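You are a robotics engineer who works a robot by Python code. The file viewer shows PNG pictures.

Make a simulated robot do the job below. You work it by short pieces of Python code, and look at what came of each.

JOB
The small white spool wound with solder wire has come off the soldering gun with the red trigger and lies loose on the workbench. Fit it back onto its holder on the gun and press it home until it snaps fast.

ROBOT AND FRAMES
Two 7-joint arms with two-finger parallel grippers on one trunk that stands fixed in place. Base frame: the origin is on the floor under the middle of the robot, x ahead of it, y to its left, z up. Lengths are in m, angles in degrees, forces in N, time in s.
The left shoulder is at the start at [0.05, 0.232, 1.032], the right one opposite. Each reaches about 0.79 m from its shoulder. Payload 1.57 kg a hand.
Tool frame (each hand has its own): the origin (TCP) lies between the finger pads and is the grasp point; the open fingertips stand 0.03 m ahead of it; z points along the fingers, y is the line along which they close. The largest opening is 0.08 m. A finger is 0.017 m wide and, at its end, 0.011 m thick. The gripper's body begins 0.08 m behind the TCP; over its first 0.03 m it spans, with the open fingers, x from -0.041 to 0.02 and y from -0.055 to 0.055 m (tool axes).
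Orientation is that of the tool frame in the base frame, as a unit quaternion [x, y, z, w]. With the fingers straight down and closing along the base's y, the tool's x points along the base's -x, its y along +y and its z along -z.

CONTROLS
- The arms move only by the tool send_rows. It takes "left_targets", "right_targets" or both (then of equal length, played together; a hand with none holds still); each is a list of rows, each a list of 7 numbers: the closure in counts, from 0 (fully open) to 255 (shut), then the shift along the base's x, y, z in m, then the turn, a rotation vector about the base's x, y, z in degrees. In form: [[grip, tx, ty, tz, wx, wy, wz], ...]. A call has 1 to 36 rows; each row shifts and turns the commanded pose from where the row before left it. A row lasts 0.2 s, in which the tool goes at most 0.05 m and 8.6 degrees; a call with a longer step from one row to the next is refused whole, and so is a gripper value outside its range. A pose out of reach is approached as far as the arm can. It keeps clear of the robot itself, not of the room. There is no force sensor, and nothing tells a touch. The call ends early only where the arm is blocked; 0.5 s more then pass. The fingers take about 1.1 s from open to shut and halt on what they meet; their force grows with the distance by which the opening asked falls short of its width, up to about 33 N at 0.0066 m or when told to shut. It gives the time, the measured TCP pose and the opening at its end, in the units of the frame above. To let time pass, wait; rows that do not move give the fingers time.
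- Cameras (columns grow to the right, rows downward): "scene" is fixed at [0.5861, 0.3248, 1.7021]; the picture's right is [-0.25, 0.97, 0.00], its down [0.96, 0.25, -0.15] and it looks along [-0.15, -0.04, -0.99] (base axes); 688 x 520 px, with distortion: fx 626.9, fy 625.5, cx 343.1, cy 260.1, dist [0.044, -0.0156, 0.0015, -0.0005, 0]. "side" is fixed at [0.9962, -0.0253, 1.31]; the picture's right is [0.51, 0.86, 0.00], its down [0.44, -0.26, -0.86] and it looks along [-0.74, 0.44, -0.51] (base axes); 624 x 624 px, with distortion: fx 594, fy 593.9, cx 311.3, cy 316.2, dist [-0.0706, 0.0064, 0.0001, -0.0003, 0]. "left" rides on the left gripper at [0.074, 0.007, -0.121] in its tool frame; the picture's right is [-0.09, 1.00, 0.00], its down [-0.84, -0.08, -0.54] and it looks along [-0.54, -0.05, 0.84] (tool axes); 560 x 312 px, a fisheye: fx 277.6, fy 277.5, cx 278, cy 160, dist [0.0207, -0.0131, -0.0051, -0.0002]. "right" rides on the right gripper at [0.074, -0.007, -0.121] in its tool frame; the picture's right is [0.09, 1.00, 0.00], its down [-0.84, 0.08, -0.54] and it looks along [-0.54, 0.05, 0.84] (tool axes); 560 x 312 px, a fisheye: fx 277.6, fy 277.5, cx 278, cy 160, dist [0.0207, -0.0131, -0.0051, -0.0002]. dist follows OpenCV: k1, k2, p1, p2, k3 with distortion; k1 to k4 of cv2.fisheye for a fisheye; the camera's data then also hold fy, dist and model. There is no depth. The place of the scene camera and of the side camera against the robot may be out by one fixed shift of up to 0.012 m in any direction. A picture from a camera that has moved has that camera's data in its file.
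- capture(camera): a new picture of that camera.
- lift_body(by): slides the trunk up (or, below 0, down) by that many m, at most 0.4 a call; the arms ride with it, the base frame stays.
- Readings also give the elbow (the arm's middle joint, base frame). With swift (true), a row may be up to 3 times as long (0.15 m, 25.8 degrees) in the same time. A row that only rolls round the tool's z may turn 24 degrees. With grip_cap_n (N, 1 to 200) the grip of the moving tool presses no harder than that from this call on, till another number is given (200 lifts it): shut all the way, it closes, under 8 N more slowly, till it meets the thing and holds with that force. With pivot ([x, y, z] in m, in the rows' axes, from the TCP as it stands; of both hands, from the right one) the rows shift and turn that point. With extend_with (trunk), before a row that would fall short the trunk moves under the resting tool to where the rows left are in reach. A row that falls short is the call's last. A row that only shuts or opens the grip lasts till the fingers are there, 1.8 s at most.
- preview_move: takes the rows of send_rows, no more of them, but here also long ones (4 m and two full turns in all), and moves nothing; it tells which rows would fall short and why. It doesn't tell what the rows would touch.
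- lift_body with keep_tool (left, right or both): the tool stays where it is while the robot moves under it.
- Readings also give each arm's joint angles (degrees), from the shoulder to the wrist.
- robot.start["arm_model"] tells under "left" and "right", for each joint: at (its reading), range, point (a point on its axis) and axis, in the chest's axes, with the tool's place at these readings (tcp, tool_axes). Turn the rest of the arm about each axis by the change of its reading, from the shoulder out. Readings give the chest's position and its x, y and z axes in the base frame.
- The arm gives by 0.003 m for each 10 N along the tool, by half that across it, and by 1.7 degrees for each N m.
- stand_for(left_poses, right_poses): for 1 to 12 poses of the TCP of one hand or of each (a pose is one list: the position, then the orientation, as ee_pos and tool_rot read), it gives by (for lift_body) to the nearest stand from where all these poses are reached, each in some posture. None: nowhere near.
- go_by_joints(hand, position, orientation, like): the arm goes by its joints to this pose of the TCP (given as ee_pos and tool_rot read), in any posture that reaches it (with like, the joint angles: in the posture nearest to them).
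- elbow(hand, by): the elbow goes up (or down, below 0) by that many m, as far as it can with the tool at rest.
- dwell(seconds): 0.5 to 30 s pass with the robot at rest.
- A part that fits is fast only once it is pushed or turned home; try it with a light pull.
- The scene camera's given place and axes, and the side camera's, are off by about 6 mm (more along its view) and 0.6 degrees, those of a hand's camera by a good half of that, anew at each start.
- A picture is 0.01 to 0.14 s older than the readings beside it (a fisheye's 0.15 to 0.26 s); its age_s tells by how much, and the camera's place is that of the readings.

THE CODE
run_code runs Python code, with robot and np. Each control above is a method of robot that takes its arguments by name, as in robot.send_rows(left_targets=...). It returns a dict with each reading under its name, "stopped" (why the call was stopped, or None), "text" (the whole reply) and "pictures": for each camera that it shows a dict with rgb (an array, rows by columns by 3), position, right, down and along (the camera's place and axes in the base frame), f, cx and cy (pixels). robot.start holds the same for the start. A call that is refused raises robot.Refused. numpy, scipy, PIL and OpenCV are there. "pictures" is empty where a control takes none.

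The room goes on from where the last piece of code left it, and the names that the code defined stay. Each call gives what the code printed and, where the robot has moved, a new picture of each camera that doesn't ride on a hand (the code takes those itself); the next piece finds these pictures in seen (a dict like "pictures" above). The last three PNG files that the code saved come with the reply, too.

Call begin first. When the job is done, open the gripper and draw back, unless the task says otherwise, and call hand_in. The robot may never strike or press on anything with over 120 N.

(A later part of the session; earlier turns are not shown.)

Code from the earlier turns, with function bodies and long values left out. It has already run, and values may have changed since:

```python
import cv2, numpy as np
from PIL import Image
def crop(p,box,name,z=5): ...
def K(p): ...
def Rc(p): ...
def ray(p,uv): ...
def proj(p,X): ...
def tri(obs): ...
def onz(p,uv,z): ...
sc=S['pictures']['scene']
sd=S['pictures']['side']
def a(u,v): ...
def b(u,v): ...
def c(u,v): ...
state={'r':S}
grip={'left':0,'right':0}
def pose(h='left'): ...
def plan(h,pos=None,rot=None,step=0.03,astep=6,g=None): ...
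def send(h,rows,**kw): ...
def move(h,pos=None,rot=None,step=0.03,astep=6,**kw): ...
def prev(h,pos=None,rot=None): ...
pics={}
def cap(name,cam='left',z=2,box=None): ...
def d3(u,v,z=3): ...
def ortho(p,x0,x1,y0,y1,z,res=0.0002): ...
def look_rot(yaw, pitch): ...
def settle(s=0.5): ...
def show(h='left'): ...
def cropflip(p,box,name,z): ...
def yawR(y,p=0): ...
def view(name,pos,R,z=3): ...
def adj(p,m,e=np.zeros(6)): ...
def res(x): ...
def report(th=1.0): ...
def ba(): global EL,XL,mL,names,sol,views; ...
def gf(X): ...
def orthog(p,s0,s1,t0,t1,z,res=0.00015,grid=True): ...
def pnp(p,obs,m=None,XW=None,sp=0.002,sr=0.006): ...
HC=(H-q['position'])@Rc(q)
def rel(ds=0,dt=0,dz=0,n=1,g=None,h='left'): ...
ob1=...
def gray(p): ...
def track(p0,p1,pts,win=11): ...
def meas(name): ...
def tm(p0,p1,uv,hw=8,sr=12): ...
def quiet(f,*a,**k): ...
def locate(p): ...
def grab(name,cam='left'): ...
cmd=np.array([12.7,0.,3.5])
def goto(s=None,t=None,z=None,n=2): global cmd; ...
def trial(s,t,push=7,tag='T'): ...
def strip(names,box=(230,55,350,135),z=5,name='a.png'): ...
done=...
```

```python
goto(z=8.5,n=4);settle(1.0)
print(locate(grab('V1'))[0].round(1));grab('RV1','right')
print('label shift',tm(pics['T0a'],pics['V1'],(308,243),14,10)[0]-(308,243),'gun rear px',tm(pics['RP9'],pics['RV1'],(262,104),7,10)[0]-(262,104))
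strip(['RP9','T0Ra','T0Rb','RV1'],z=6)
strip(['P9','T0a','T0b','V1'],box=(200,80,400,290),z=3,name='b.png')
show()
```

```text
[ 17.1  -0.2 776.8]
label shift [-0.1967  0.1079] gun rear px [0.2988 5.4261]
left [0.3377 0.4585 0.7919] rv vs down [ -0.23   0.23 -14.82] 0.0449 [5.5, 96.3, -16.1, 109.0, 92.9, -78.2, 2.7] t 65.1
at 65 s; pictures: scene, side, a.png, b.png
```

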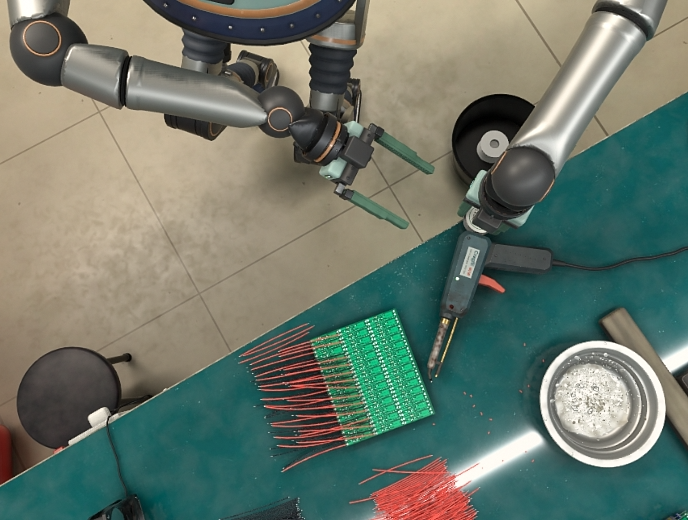

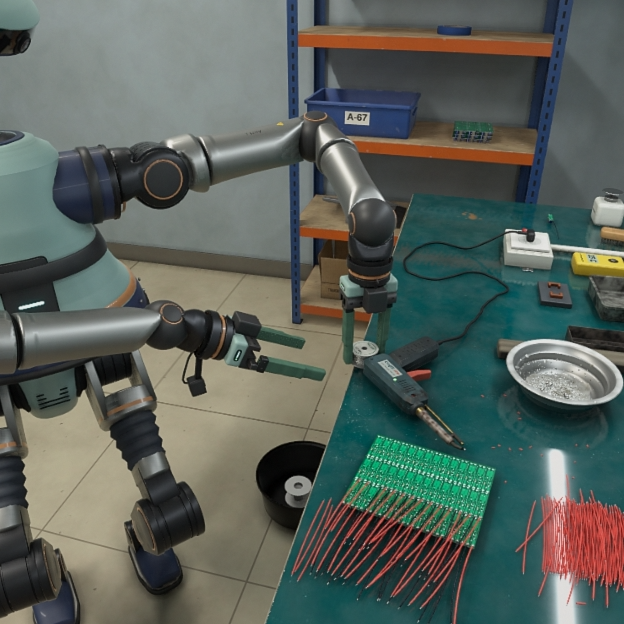

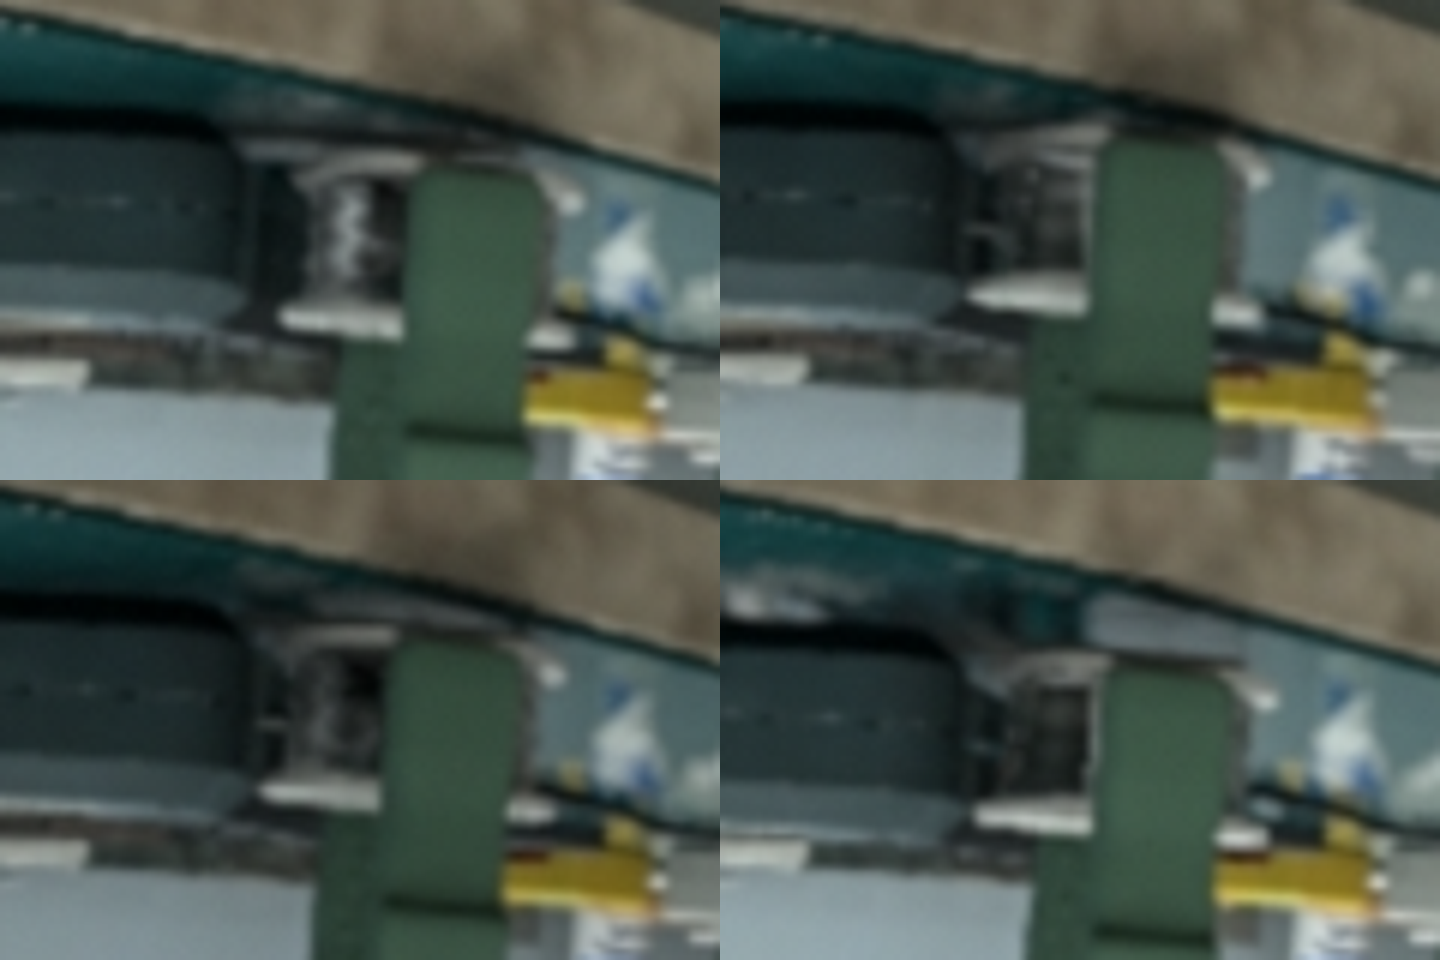

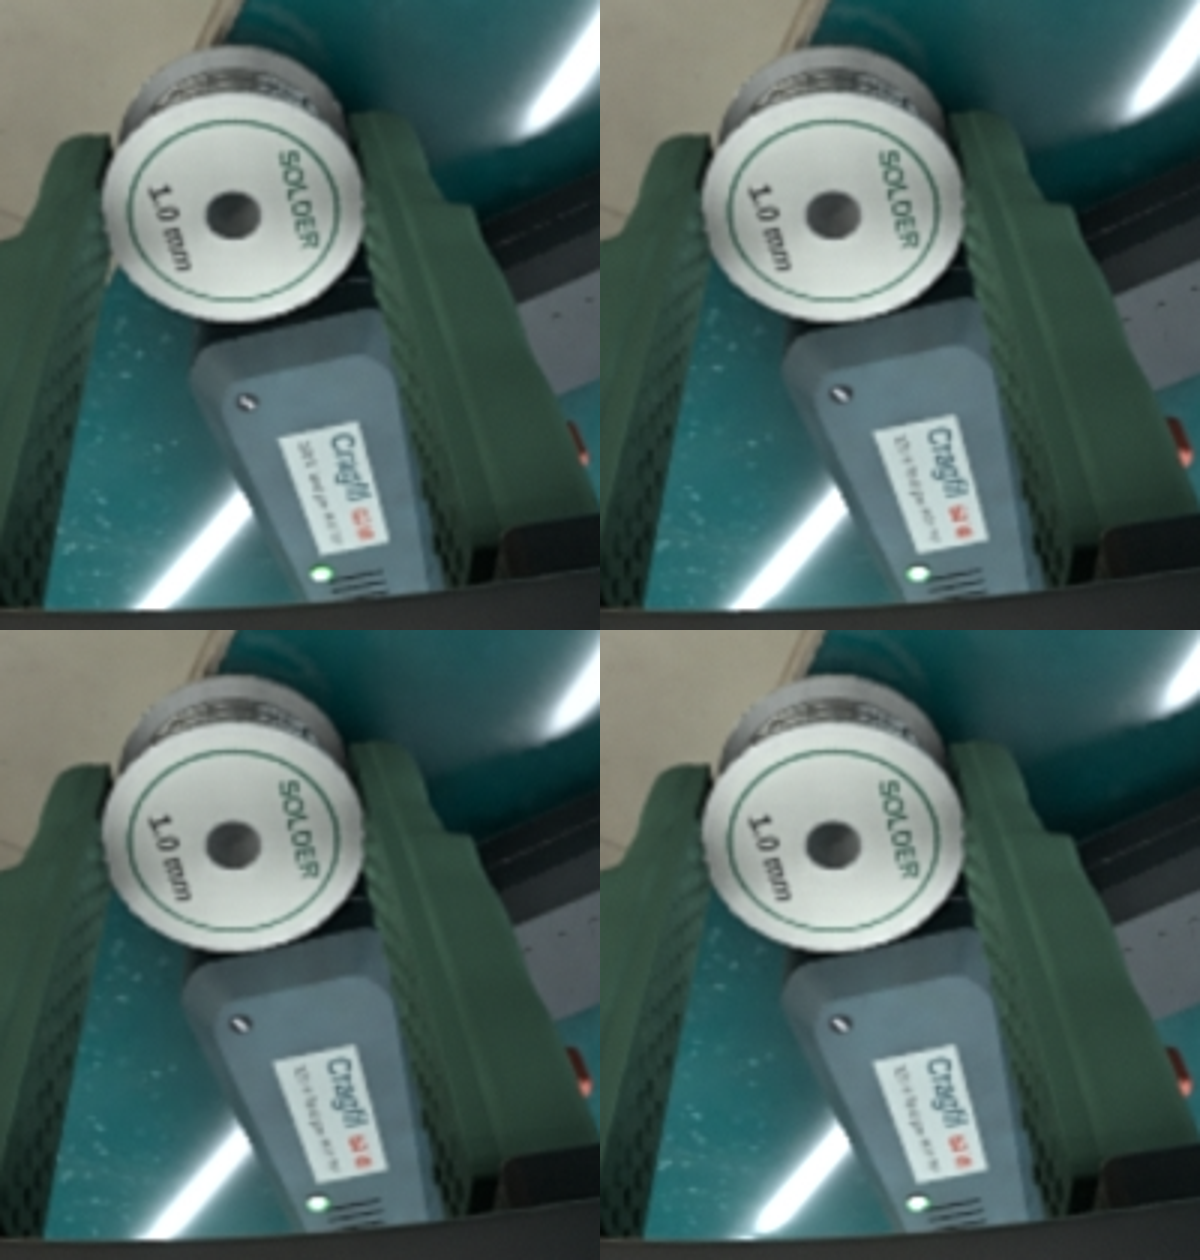

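```python
goto(z=0.3,n=6);settle(0.7)
send('left',[[50,0,0,0,0,0,0]]);settle(0.5)
cap('F0',z=2)
send('left',[[50,0,0,0.008,0,0,0]]*5+[[50,0,0,0.02,0,0,0]]*2);settle(0.7)
cap('F1',z=3);cap('RF1','right',z=5,box=(70,40,350,140))
```

```text
left [0.3376 0.4587 0.7842] [ 0.13   0.991 -0.002 -0.001] 0.0648 [5.2, 96.1, -17.1, 109.3, 92.2, -76.7, 2.8] t 68.0
left [0.3347 0.4589 0.8643] [ 0.13   0.991 -0.002 -0.001] 0.0648 [10.7, 102.7, -12.0, 109.6, 101.6, -84.8, 1.5] t 70.4
at 71 s; pictures: scene, side, F0.png, F1.png, RF1.png
```

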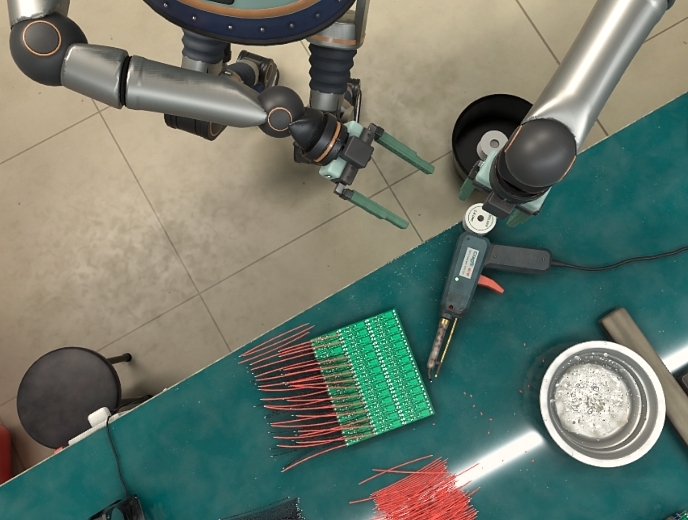

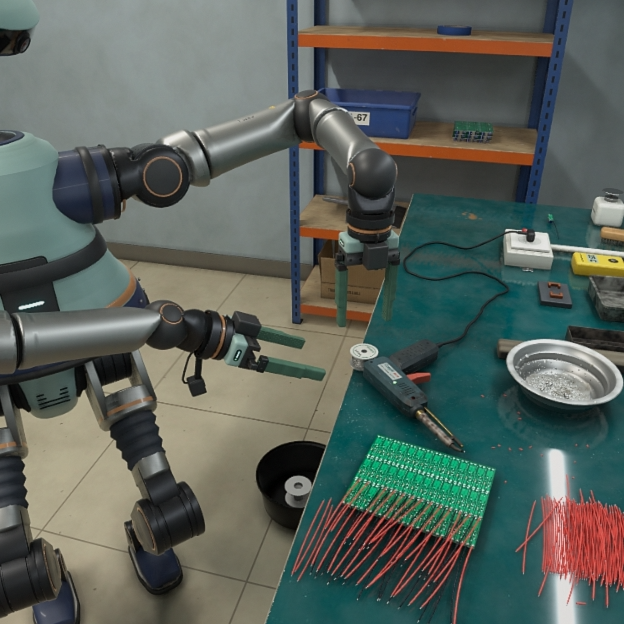

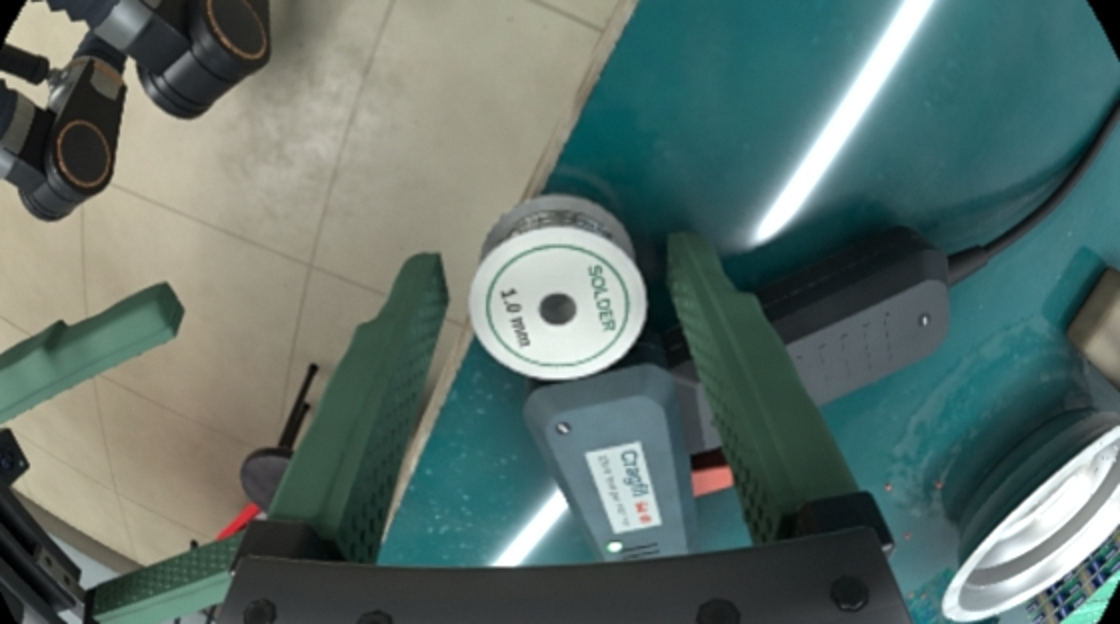

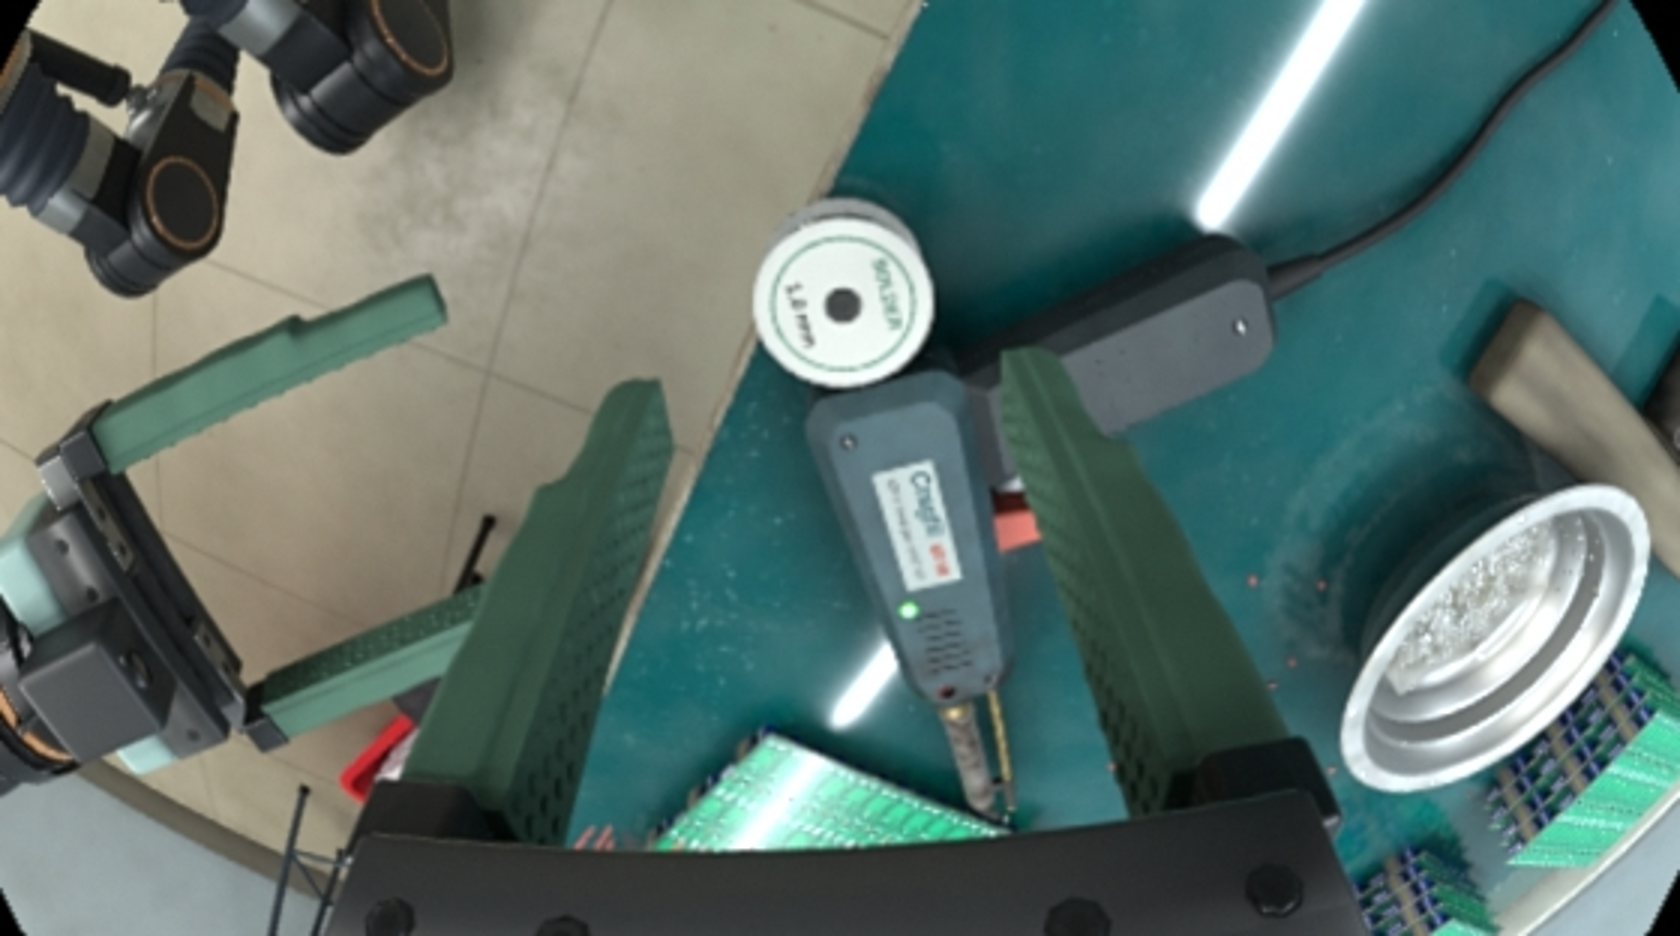

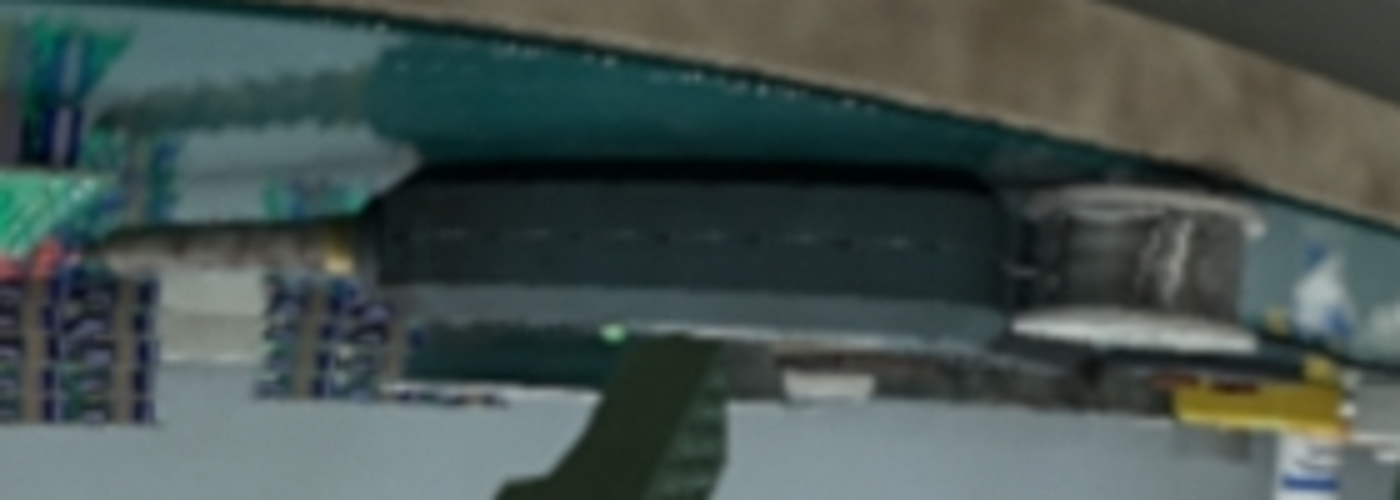

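```python
grip['left']=0
move('left',[0.32,0.45,0.99],yawR(0),step=0.025);settle()
move('right',[0.33,0.20,0.90],look_rot(65,50),step=0.025);settle(2.0)
f=grab('Fscene','scene');g=grab('Fside','side');pics['sc0']=sc;pics['sd0']=sd
strip(['sc0','Fscene'],box=(380,185,580,395),z=4)
strip(['sd0','Fside'],box=(330,320,490,470),z=5,name='b.png')
for n,uv in [('led',(456,279)),('handle',(545,259)),('tip',(432,370)),('pcb',(394,310))]: print(n,(tm(sc,f,uv,7,6)[0]-uv).round(1))
```

```text
left [0.3195 0.4495 0.9916] [ 0.003  1.    -0.001  0.002] 0.08 [13.7, 113.6, 0.7, 104.9, 116.4, -97.8, 13.7] t 72.6
right [0.3287 0.1997 0.8985] [-0.49   0.763  0.228  0.355] 0.0801 [95.1, 1.2, -93.7, 112.0, -129.0, 53.2, -118.6] t 75.1
led [ 0.3 -0.4]
handle [ 0.2 -0.4]
tip [ 0.1 -0.3]
pcb [-0. -0.]
at 77 s; pictures: scene, side, a.png, b.png
```

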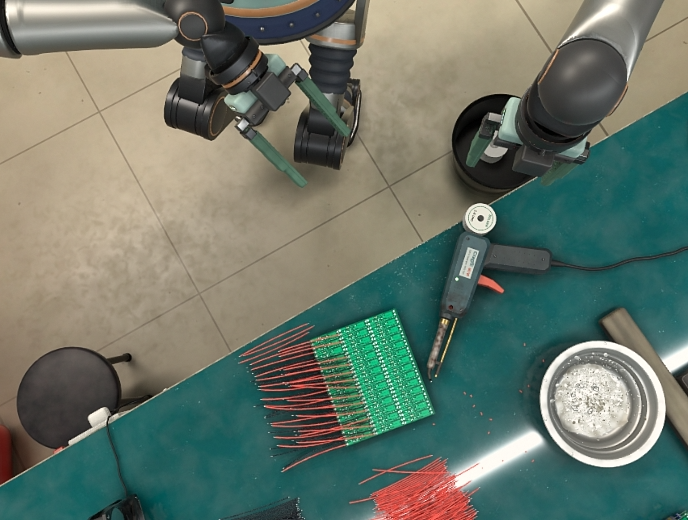

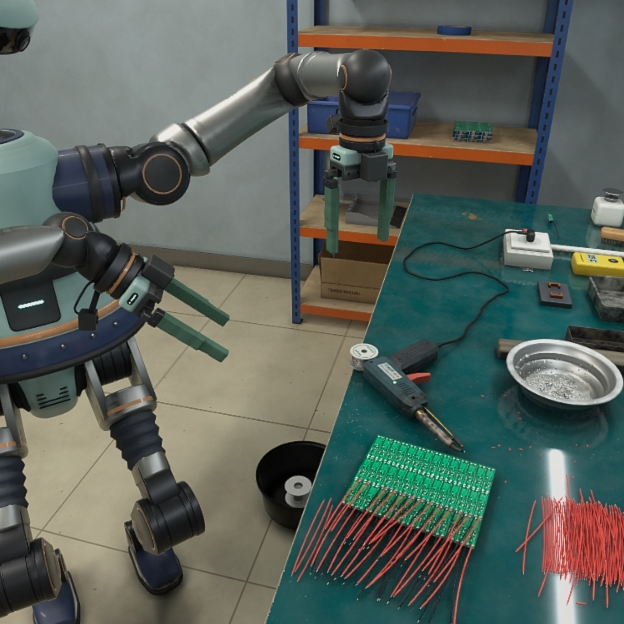

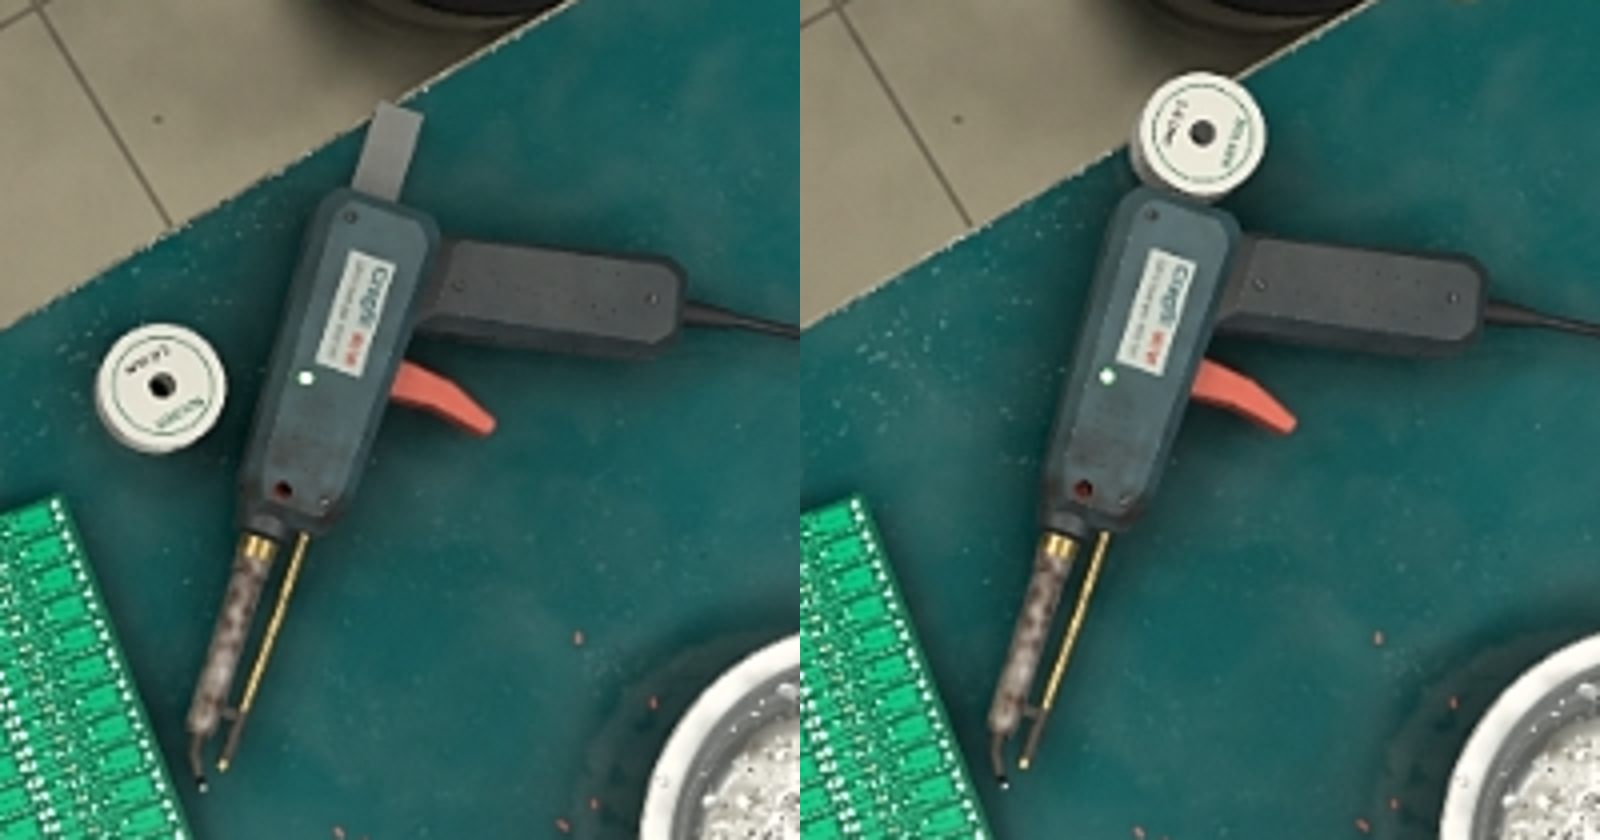

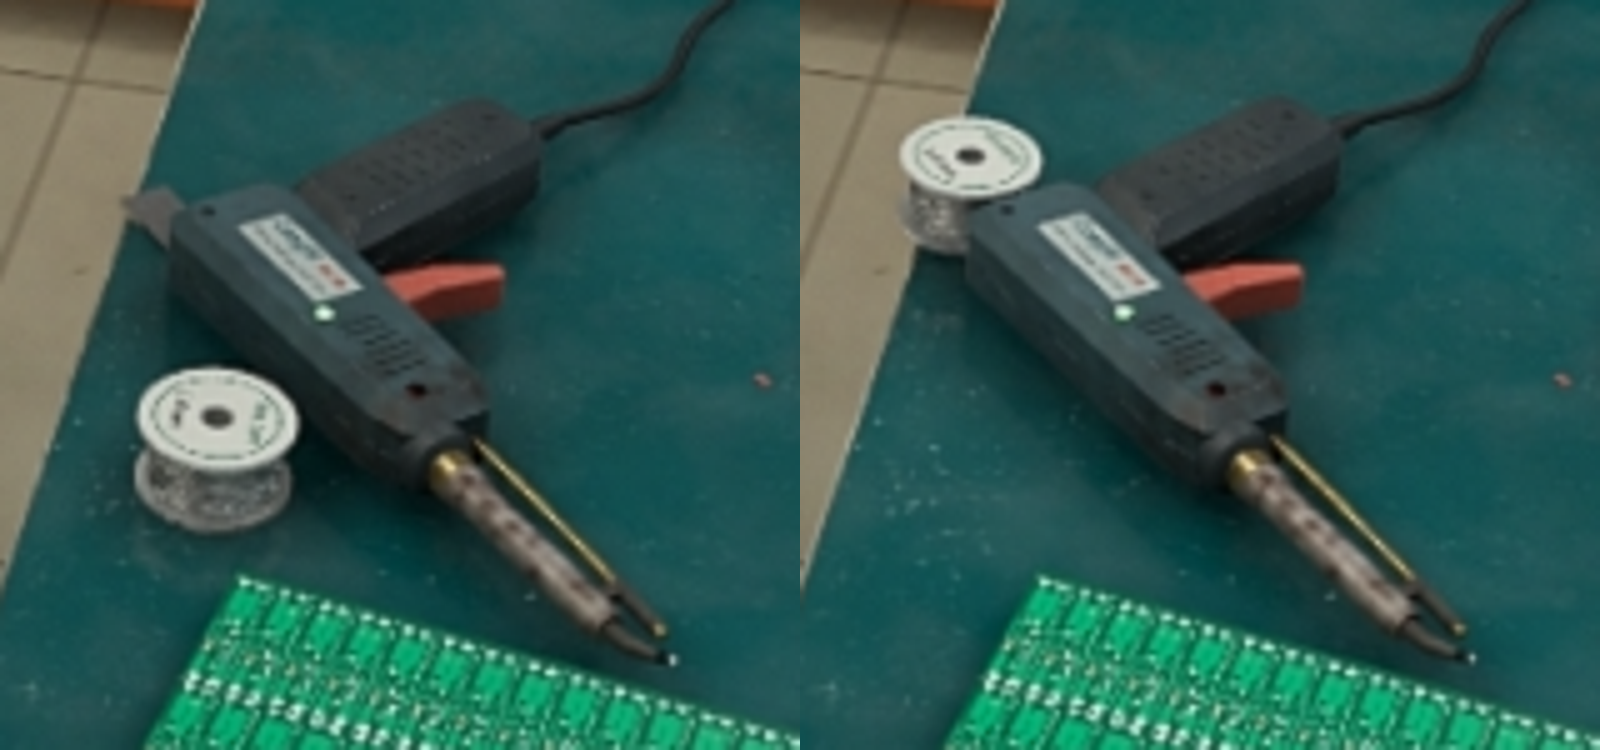

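Request:
hand_in()

```text
Handed in.
```

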